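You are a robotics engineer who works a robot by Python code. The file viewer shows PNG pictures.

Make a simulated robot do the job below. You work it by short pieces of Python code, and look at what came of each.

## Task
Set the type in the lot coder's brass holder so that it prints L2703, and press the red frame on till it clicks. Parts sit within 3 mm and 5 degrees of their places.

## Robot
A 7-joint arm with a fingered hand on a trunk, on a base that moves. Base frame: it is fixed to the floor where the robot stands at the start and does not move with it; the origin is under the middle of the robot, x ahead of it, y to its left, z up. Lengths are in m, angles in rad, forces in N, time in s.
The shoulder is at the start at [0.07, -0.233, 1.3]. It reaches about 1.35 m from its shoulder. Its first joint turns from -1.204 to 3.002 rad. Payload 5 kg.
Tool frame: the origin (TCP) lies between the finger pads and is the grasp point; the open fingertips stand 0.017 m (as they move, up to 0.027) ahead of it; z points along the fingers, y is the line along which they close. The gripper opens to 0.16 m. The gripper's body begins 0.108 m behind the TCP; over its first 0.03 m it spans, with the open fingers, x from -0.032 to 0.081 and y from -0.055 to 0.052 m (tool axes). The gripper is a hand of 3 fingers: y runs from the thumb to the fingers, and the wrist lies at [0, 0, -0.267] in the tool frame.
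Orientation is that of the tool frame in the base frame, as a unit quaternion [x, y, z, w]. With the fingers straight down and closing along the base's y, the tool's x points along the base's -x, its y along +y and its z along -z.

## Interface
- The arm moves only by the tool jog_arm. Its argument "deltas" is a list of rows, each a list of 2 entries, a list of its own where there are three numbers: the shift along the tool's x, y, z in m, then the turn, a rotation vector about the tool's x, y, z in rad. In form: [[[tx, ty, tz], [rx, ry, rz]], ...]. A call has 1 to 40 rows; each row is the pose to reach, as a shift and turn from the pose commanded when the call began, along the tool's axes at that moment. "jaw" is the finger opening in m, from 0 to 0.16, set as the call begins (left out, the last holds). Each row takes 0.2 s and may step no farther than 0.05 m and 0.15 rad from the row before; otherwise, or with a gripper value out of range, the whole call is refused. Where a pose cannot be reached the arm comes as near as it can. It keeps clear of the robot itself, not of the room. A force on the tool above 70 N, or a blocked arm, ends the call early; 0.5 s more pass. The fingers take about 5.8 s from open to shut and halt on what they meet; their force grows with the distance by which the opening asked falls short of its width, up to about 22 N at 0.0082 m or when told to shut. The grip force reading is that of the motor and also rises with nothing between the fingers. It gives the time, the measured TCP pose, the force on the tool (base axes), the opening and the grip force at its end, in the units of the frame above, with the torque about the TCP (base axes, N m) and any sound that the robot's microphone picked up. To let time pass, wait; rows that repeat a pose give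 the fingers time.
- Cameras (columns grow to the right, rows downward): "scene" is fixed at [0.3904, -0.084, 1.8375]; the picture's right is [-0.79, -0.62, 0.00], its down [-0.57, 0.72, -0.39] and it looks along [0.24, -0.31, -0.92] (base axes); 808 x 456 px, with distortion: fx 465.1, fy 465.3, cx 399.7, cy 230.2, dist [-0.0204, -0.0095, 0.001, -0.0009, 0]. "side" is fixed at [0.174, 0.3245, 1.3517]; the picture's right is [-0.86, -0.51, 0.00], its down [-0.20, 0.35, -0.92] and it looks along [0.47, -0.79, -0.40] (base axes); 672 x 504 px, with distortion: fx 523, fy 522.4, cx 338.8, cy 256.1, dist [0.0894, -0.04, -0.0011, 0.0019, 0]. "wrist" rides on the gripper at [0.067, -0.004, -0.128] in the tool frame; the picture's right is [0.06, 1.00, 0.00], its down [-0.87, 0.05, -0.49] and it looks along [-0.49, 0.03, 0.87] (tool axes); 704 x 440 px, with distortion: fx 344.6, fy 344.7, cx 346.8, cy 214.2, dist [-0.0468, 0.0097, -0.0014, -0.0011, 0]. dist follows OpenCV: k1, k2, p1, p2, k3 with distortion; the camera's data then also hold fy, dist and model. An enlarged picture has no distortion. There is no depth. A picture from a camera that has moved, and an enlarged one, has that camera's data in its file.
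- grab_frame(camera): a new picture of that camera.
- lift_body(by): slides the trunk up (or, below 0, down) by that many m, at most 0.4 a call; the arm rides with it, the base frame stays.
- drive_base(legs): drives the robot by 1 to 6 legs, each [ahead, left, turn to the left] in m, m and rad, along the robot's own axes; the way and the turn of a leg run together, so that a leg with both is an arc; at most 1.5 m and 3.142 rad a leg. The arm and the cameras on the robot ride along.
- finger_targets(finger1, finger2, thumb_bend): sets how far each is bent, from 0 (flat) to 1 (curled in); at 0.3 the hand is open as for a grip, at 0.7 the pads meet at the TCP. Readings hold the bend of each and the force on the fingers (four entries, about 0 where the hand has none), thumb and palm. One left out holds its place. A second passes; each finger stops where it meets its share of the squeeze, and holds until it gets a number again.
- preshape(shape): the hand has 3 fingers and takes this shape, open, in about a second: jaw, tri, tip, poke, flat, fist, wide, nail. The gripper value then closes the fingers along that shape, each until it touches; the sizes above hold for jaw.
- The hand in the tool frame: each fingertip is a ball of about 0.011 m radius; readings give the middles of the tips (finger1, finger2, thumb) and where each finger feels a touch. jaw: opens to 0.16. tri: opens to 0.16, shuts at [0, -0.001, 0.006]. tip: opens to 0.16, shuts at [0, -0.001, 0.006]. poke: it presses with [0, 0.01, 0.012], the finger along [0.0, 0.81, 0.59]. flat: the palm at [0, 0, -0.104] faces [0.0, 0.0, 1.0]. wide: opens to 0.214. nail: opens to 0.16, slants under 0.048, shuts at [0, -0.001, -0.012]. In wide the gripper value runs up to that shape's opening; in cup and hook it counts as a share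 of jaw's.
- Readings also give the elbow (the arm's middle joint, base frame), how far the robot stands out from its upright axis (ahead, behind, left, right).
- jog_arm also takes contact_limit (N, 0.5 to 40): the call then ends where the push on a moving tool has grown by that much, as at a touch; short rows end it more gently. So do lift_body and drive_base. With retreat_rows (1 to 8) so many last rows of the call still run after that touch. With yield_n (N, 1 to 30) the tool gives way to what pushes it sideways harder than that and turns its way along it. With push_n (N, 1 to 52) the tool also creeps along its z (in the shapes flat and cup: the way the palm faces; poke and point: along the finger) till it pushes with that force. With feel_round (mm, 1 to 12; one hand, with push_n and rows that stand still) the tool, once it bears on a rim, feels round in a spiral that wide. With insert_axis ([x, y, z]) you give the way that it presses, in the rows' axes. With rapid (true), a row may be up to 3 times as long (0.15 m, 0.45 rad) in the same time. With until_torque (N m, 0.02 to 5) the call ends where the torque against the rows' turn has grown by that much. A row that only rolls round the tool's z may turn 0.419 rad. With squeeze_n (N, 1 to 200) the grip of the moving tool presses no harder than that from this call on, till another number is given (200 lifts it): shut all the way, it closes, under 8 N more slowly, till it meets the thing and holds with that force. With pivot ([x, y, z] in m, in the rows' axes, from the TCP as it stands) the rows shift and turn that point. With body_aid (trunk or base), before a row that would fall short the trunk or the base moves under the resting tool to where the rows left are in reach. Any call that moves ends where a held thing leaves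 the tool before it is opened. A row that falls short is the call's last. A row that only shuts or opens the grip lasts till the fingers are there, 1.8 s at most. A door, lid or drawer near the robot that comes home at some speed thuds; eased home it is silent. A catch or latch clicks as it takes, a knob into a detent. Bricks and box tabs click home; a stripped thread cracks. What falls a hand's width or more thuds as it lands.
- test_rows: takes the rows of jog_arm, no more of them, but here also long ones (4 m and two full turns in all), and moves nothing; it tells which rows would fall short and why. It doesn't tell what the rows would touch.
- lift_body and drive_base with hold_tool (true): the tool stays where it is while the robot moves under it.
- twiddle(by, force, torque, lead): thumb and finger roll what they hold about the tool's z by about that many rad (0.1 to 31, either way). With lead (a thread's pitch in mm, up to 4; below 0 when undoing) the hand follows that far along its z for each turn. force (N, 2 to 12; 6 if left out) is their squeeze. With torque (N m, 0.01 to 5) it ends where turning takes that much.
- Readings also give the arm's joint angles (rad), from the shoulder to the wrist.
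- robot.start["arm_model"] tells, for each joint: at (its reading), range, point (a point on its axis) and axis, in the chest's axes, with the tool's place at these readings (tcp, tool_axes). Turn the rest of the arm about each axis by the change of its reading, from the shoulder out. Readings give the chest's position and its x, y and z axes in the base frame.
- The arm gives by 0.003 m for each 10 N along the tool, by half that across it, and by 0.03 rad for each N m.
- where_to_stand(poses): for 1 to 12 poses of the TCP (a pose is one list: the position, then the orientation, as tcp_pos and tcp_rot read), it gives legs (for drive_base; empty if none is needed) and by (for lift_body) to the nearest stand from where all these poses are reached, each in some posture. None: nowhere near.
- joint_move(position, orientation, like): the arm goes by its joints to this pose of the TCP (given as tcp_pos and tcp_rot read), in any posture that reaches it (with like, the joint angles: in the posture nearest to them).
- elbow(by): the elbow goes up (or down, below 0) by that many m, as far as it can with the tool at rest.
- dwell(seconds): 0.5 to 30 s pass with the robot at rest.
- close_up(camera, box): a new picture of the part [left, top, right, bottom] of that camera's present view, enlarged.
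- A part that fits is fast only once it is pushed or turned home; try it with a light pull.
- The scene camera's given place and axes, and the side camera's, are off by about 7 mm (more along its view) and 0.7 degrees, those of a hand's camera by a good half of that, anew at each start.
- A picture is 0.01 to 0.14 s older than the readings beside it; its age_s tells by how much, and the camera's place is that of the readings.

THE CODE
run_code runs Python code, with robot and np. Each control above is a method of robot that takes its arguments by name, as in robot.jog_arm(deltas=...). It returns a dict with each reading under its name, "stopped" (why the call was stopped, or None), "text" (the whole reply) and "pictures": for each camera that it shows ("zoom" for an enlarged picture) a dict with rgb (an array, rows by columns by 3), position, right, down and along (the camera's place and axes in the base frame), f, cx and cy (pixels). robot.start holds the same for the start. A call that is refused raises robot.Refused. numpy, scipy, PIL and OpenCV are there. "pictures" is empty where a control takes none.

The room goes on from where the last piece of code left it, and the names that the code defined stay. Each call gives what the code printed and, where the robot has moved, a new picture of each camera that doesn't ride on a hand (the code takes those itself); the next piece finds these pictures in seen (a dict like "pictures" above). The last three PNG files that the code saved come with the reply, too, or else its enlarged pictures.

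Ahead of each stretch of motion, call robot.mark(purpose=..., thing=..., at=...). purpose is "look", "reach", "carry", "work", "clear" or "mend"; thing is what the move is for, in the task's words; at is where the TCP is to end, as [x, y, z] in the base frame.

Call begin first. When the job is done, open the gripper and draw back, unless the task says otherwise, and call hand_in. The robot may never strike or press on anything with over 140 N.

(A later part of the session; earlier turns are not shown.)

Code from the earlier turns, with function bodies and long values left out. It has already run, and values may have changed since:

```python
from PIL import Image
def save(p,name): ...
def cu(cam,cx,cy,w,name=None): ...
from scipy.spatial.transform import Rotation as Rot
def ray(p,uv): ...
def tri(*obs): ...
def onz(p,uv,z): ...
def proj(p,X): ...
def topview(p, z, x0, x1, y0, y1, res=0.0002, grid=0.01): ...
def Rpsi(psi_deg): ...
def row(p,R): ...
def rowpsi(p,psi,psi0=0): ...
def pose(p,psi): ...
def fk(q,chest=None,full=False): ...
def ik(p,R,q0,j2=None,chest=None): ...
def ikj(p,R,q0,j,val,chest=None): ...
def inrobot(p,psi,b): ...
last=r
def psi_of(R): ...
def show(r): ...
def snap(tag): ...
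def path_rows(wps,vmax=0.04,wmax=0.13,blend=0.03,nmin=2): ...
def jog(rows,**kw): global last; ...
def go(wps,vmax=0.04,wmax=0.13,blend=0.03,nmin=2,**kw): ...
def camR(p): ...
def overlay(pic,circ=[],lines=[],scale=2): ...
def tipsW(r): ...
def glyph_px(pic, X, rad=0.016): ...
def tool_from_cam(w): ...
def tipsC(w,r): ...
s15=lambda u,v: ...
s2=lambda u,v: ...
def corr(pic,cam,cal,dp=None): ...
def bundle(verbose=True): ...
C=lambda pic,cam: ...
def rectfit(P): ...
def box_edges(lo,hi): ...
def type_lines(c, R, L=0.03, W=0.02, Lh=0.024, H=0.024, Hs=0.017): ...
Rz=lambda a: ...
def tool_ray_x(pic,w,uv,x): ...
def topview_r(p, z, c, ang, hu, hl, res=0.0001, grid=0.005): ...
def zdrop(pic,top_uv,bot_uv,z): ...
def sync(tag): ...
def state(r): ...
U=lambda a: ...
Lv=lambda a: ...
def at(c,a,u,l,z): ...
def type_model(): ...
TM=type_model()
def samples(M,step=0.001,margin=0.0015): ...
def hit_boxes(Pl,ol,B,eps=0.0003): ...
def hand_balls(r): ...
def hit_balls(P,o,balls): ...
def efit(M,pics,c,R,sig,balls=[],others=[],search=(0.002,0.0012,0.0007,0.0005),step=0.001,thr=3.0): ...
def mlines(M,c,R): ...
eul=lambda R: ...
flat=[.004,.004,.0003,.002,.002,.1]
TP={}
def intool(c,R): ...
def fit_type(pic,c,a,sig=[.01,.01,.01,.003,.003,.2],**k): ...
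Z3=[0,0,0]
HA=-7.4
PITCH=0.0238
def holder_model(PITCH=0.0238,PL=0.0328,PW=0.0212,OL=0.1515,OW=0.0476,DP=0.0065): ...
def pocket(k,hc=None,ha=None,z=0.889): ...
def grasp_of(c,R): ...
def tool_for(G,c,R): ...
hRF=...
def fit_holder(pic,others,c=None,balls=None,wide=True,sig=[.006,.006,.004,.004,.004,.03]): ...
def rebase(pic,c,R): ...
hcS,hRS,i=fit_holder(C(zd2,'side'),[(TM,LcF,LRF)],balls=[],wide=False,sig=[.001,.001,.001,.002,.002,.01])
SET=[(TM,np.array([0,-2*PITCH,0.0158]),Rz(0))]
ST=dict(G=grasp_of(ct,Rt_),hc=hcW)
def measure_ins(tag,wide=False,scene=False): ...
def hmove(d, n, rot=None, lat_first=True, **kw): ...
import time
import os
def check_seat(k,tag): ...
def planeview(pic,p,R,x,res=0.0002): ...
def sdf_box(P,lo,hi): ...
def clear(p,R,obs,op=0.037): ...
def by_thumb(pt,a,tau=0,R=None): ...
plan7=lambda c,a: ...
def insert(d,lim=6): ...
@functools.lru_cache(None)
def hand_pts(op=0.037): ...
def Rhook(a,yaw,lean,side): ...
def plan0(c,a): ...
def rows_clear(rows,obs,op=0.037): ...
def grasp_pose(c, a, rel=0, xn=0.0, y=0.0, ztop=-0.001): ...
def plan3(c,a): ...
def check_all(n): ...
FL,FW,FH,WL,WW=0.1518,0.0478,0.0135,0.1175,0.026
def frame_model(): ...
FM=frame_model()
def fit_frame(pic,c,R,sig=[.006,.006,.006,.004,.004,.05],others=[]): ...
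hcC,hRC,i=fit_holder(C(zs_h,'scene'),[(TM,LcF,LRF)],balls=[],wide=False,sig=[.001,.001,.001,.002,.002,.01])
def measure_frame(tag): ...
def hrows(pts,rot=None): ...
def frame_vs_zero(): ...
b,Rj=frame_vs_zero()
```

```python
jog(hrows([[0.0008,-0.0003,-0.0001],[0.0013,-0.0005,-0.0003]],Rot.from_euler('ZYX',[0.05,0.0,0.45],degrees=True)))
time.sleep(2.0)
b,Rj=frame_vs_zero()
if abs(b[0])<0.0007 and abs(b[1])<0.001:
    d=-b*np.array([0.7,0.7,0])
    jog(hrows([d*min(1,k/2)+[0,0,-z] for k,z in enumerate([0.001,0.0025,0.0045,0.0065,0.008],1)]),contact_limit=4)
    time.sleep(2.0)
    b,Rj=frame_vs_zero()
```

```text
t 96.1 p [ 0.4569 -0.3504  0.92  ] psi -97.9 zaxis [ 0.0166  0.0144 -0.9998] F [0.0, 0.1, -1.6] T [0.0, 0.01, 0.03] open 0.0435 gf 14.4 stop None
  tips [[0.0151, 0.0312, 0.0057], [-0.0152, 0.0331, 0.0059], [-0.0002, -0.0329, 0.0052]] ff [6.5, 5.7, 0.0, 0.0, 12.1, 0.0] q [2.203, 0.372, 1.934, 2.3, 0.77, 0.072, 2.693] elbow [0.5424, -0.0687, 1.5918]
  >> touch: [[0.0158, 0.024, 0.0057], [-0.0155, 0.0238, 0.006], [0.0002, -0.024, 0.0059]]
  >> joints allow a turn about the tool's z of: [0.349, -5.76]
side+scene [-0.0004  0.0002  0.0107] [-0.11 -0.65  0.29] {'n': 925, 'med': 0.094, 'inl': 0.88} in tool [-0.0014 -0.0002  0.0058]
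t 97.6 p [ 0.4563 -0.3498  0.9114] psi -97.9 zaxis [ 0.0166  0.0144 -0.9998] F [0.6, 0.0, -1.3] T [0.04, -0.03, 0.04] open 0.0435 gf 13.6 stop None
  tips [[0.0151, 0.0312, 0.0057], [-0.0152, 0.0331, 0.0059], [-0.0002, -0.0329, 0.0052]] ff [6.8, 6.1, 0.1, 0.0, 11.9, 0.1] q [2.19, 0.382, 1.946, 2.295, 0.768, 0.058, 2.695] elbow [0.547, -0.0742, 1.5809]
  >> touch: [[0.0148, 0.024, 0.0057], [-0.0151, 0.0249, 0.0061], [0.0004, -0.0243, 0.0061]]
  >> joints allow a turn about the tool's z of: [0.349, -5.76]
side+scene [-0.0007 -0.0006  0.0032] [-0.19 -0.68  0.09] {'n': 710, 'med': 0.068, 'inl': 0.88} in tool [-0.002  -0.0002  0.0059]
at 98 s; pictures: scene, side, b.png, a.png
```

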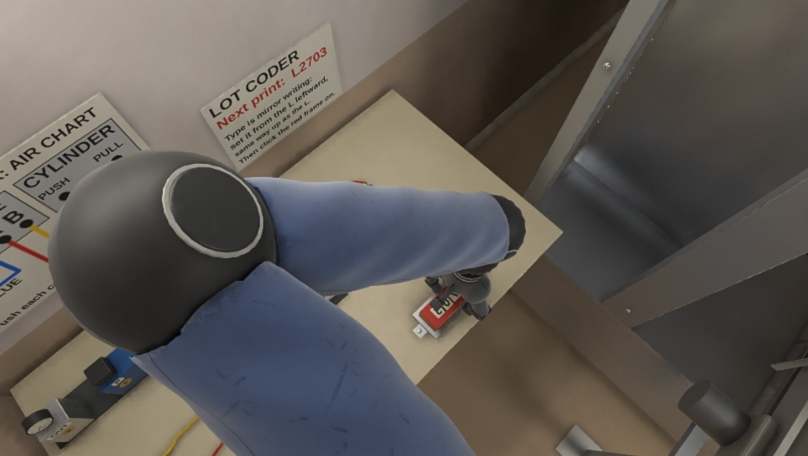

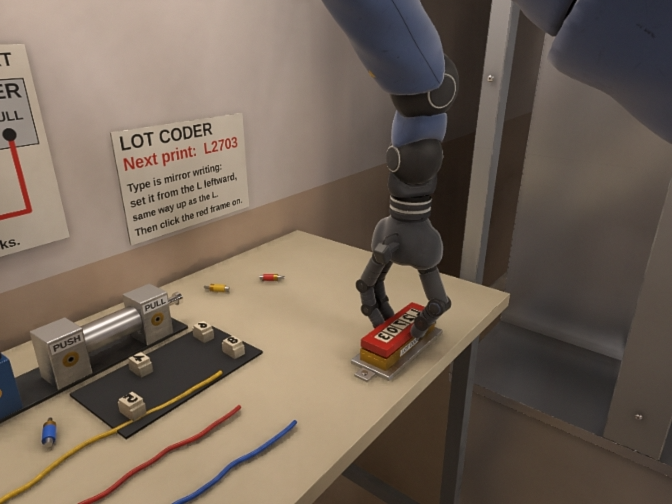

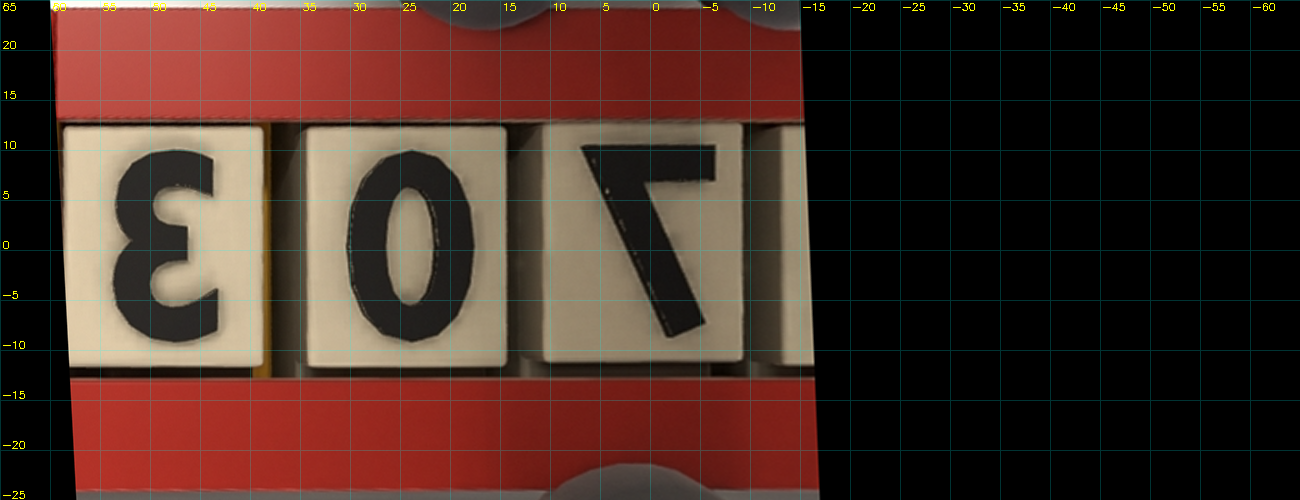

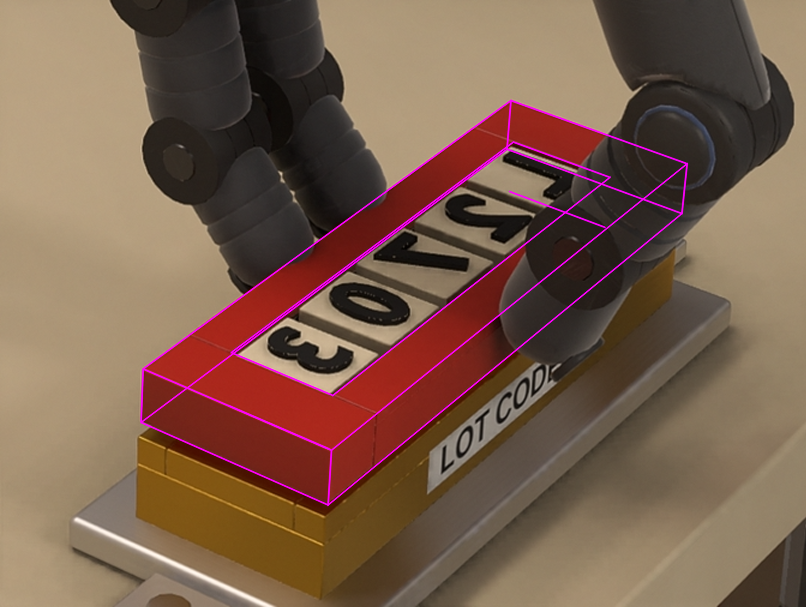

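```python
robot.mark(purpose='work',thing='red frame',at=list(map(float,state(last)[0]-[0,0,0.004])))
jog(hrows([[0.0004,0.0004,-z] for z in (0.001,0.0025,0.004,0.0055,0.007,0.0085,0.010)]),contact_limit=22,squeeze_n=20)
time.sleep(1.0)
b,Rj=frame_vs_zero();os.remove('b.png')
```

```text
t 99.3 p [ 0.4561 -0.3504  0.9058] psi -97.9 zaxis [ 0.019   0.0086 -0.9998] F [1.5, 0.2, 11.8] T [0.01, -0.04, -0.01] open 0.0441 gf 20.0 stop None
  tips [[0.0151, 0.0312, 0.0057], [-0.0152, 0.0331, 0.0059], [0.0002, -0.0324, 0.004]] ff [11.1, 10.4, 0.0, 0.0, 20.3, 0.0] q [2.18, 0.387, 1.957, 2.292, 0.766, 0.047, 2.698] elbow [0.5504, -0.0751, 1.5801]
  >> touch: [[0.0153, 0.0256, 0.0069], [-0.015, 0.0254, 0.0062], [-0.0004, -0.0227, 0.0037]]
  >> joints allow a turn about the tool's z of: [0.349, -5.76]
  >> heard: snap
side+scene [ 0.0001 -0.0005 -0.    ] [-0.08 -0.3  -0.04] {'n': 633, 'med': 0.091, 'inl': 0.9} in tool [-0.0023  0.0002  0.004 ]
at 99 s; pictures: scene, side, a.png
```

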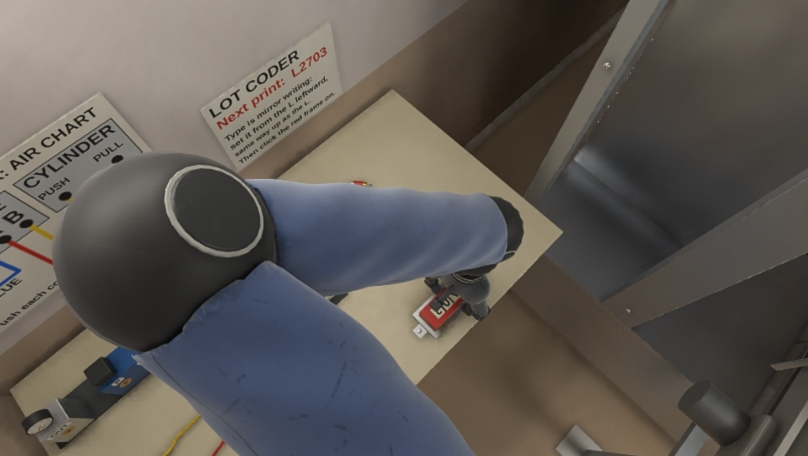

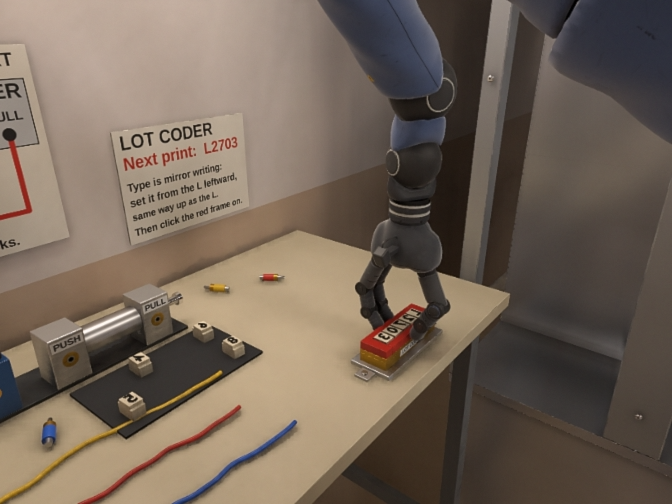

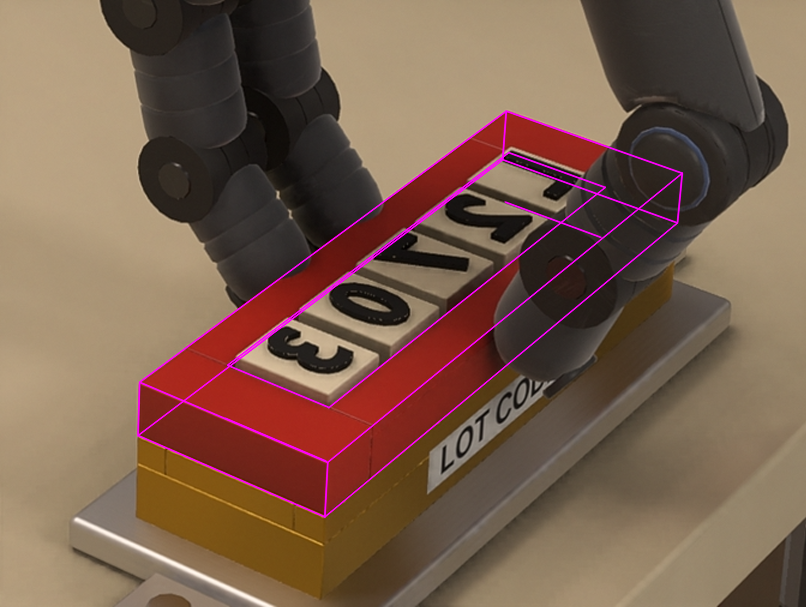

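```python
jog(hrows([[0,0,z] for z in (0.002,0.004,0.0055,0.0062)]))
time.sleep(0.5)
b,Rj=frame_vs_zero();os.remove('b.png')
```

```text
t 100.2 p [ 0.456  -0.3499  0.9063] psi -97.7 zaxis [ 0.0192  0.0115 -0.9998] F [1.2, 0.0, 0.6] T [-0.03, 0.02, 0.02] open 0.0441 gf 20.5 stop None
  tips [[0.0151, 0.0312, 0.0057], [-0.0152, 0.0331, 0.0059], [0.0002, -0.0324, 0.004]] ff [10.8, 8.9, 0.0, 0.0, 18.5, 0.0] q [2.183, 0.386, 1.953, 2.293, 0.768, 0.051, 2.698] elbow [0.5502, -0.0729, 1.5805]
  >> touch: [[0.0147, 0.0251, 0.006], [-0.0148, 0.0254, 0.0063], [0.0003, -0.0228, 0.0046]]
  >> joints allow a turn about the tool's z of: [0.349, -5.76]
side+scene [ 0.0001 -0.0005 -0.    ] [-0.08 -0.29 -0.04] {'n': 637, 'med': 0.093, 'inl': 0.96} in tool [-0.0022  0.0002  0.005 ]
at 100 s; pictures: scene, side, a.png
```

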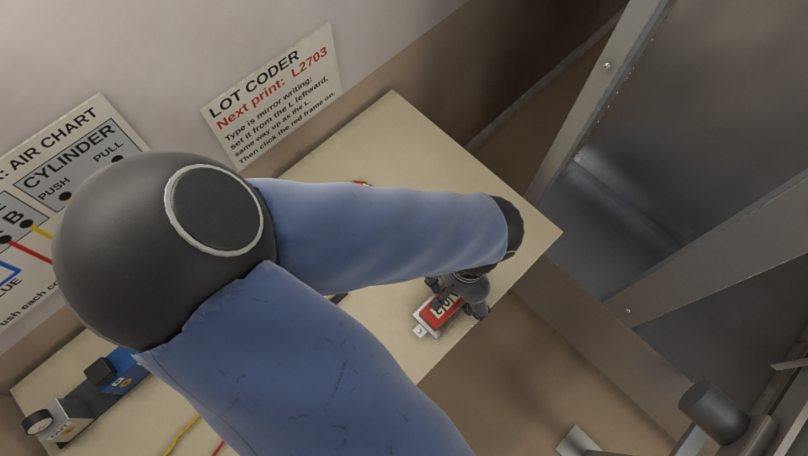

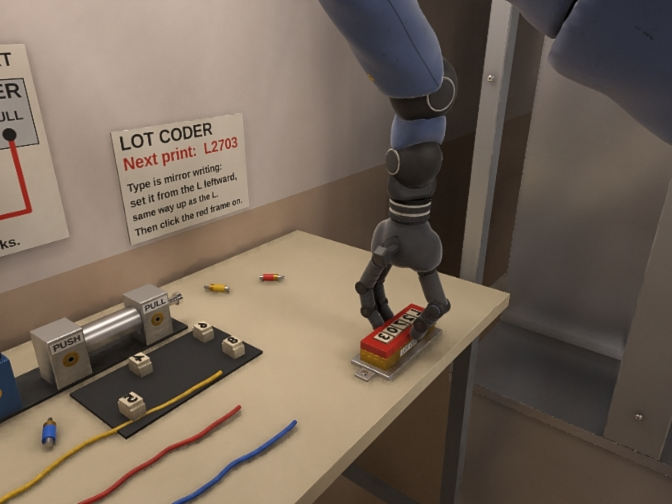

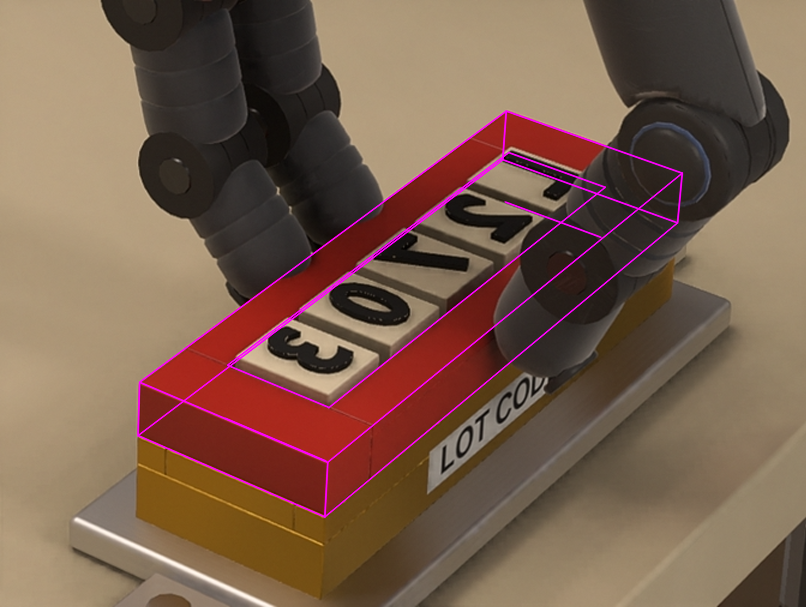

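```python
jog(hrows([[0,0,z] for z in (0.0013,0.0026)]))
time.sleep(0.5)
b,Rj=frame_vs_zero();os.remove('b.png')
```

```text
t 100.9 p [ 0.4561 -0.3506  0.9089] psi -97.9 zaxis [ 0.0151  0.0131 -0.9998] F [-2.3, -0.6, -5.1] T [-0.03, 0.05, 0.01] open 0.0437 gf 20.0 stop None
  tips [[0.0151, 0.0312, 0.0057], [-0.0152, 0.0331, 0.0059], [0.0002, -0.0324, 0.004]] ff [8.3, 7.6, 0.0, 0.0, 17.6, 0.1] q [2.185, 0.382, 1.95, 2.293, 0.768, 0.056, 2.698] elbow [0.5486, -0.0726, 1.5828]
  >> touch: [[0.0149, 0.0243, 0.0077], [-0.0148, 0.025, 0.006], [0.0, -0.0239, 0.0061]]
  >> joints allow a turn about the tool's z of: [0.349, -5.76]
side+scene [ 0.0001 -0.0005 -0.    ] [-0.09 -0.29 -0.04] {'n': 639, 'med': 0.101, 'inl': 0.93} in tool [-0.0022 -0.      0.0062]
at 101 s; pictures: scene, side, a.png
```

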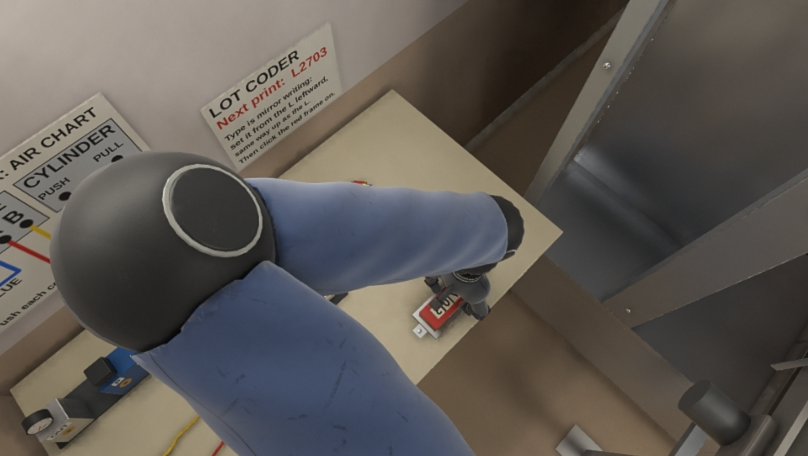

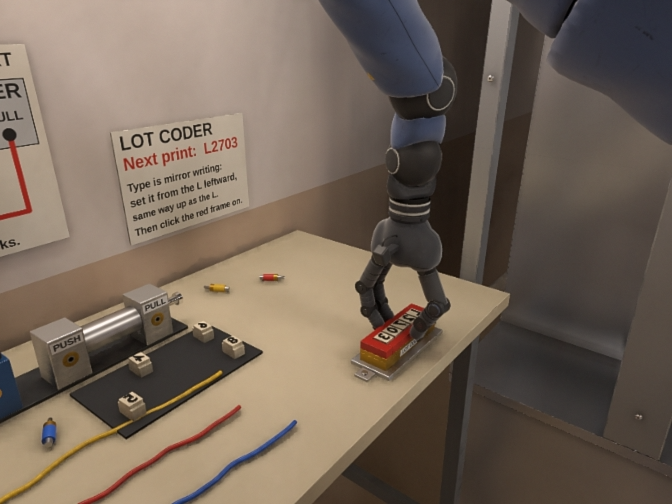

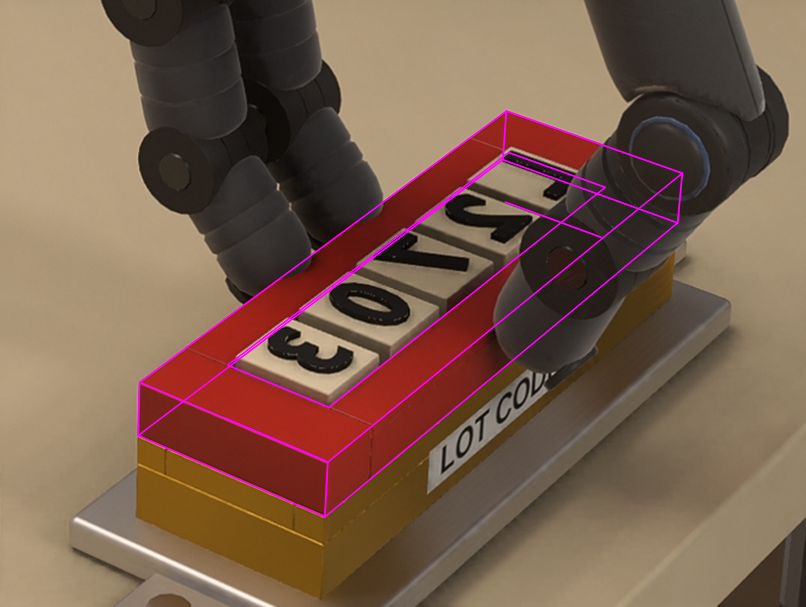

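```python
p,R=state(last);pe=np.array([0.52,-0.46,1.04])
robot.mark(purpose='clear',thing='red frame',at=list(map(float,pe)))
rows=[[Z3,Z3]]*3+path_rows([(p+[0,0,0.07],R),(pe,R)],0.025,0.13,0.03)
t=robot.test_rows(deltas=rows)['text'];assert t.startswith('every'),t
jog(rows,jaw=0.11,squeeze_n=200)
time.sleep(1.5)
zd=C(cu('side',397,340,112),'side');zs=C(cu('scene',450,298,140),'scene');ps,pc=rebase(zd,hcS,hRS),rebase(zs,hcC,hRC)
cf,Rf_,i=efit(FM,[ps,pc],[0,0,FH],Rz(0),[.01,.01,.01,.05,.05,.05],others=SET);print('frame',cf-[0,0,FH],eul(Rf_),i)
for k in range(5):
    c0k=np.array([0,(k-2)*PITCH,0.0158])
    cj,Rj,i=efit(TM,[ps,pc],c0k,Rz(0),[.01,.01,.01,.2,.2,.2],others=[s for j,s in enumerate(SET) if j!=k]+[(FM,cf,Rf_)],thr=2,search=(0.001,0.0007,0.0005));print('L2703'[k],cj-c0k,eul(Rj),i)
zd8=C(cu('side',175,365,190),'side')
for k in '4568':
    c,Rr,i=efit(TM,[zd8],TP[k][0],TP[k][1],flat);print('spare',k,(c-TP[k][0]),round(eul(Rr)[0]-eul(TP[k][1])[0],1))
tv=topview_r(pc,0.0168,[0,0],0,0.03,0.082,res=0.00018,grid=0)
Image.fromarray(np.vstack([tv,tv[:,::-1]])).save('a.png');save(zd,'b.png');save(zd8,'c.png')
```

```text
t 106.0 p [ 0.5203 -0.4598  1.0421] psi -97.7 zaxis [ 0.0194  0.0143 -0.9997] F [0.1, 0.0, -0.3] T [0.0, 0.02, -0.04] open 0.1081 gf 0.0 stop None
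  tips [[0.0151, 0.0653, 0.0055], [-0.0155, 0.0651, 0.0074], [-0.0009, -0.067, 0.0055]] ff [0.0, 0.0, 0.0, 0.1, 0.0, 0.0] q [2.344, 0.38, 1.73, 2.049, 0.838, 0.403, 2.759] elbow [0.4985, -0.0993, 1.6488]
  >> joints allow a turn about the tool's z of: [0.349, -5.76]
frame [-0.     -0.0001 -0.    ] [-0.07 -0.25 -0.13] {'n': 1308, 'med': 0.09, 'inl': 0.86}
L [-0.0001 -0.      0.0001] [ 0.3  -0.27  1.95] {'n': 166, 'med': 0.079, 'inl': 0.96}
2 [-0.0005 -0.0003  0.0003] [ 0.05 -0.29 -0.25] {'n': 169, 'med': 0.062, 'inl': 0.98}
7 [-0.0002 -0.0003  0.0002] [-0.13  0.22 -0.17] {'n': 170, 'med': 0.069, 'inl': 0.9}
0 [-0.0004 -0.0006  0.0001] [ 0.09 -0.24 -0.42] {'n': 168, 'med': 0.008, 'inl': 1.0}
3 [-0.0003 -0.0001 -0.    ] [-0.19 -0.2  -0.43] {'n': 163, 'med': 0.007, 'inl': 0.99}
spare 4 [ 0.0002 -0.0001  0.    ] -0.8
spare 5 [ 0.0003  0.0019 -0.    ] -3.4
spare 6 [ 0.0001  0.     -0.    ] 0.3
spare 8 [ 0.0001  0.0001 -0.    ] -0.0
at 106 s; pictures: scene, side, a.png, b.png, c.png
```

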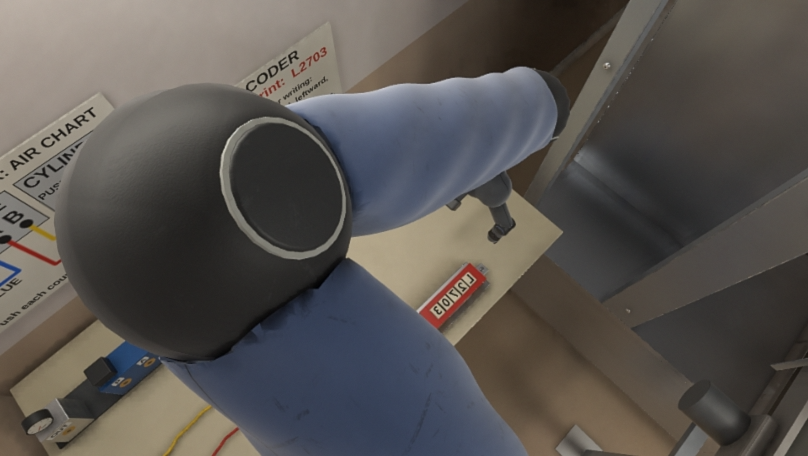

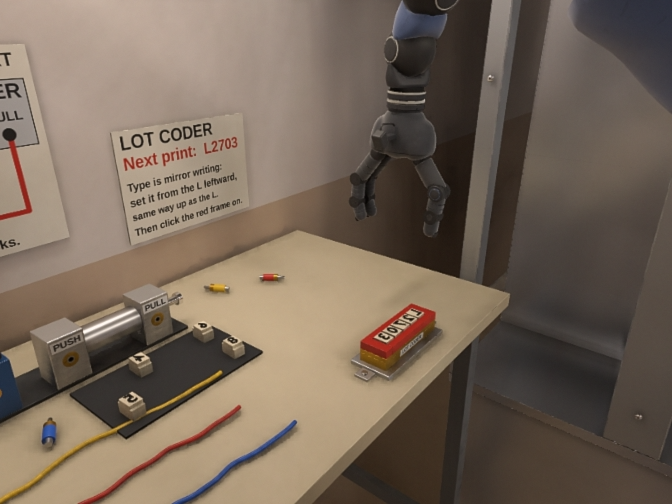

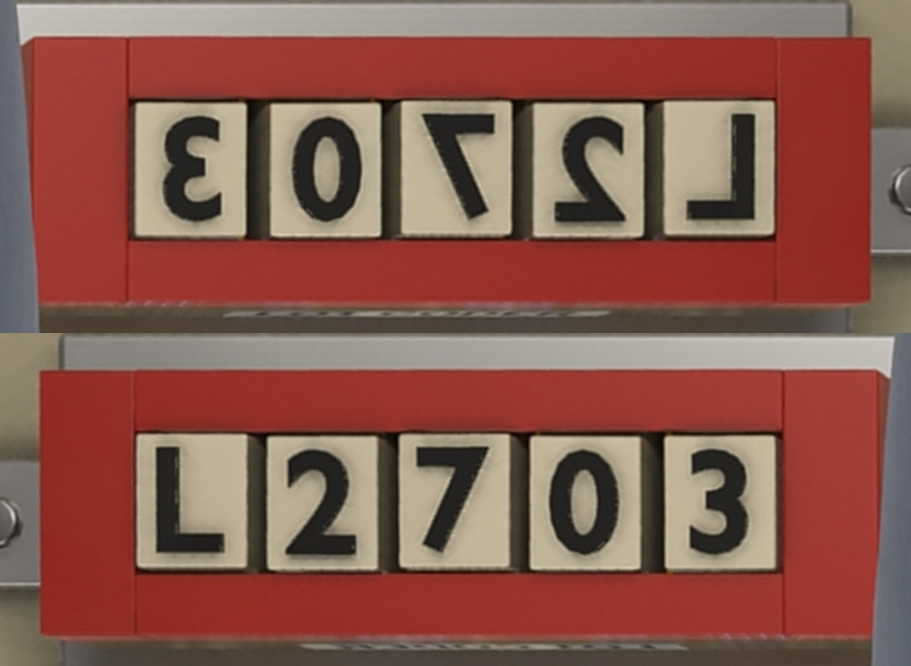

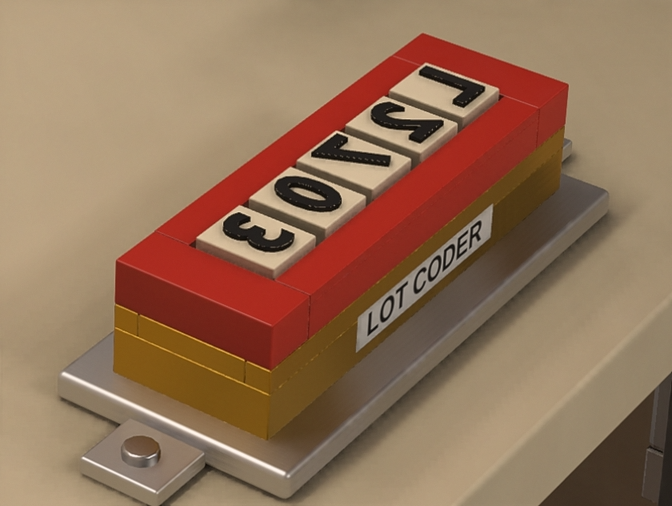

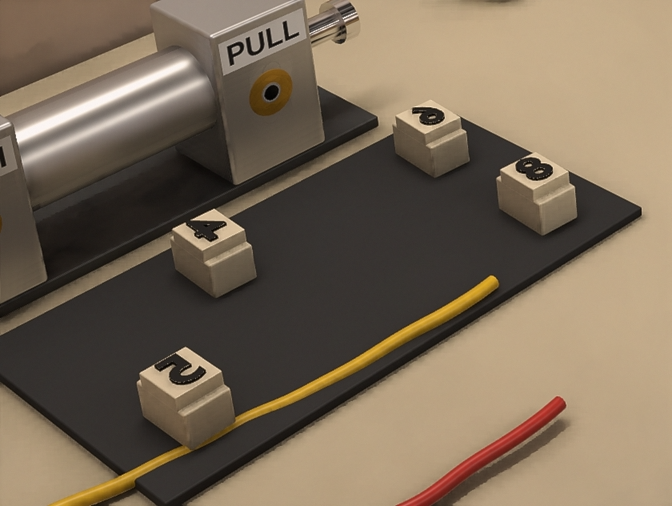

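Request:
hand_in()

```text
Handed in.
```

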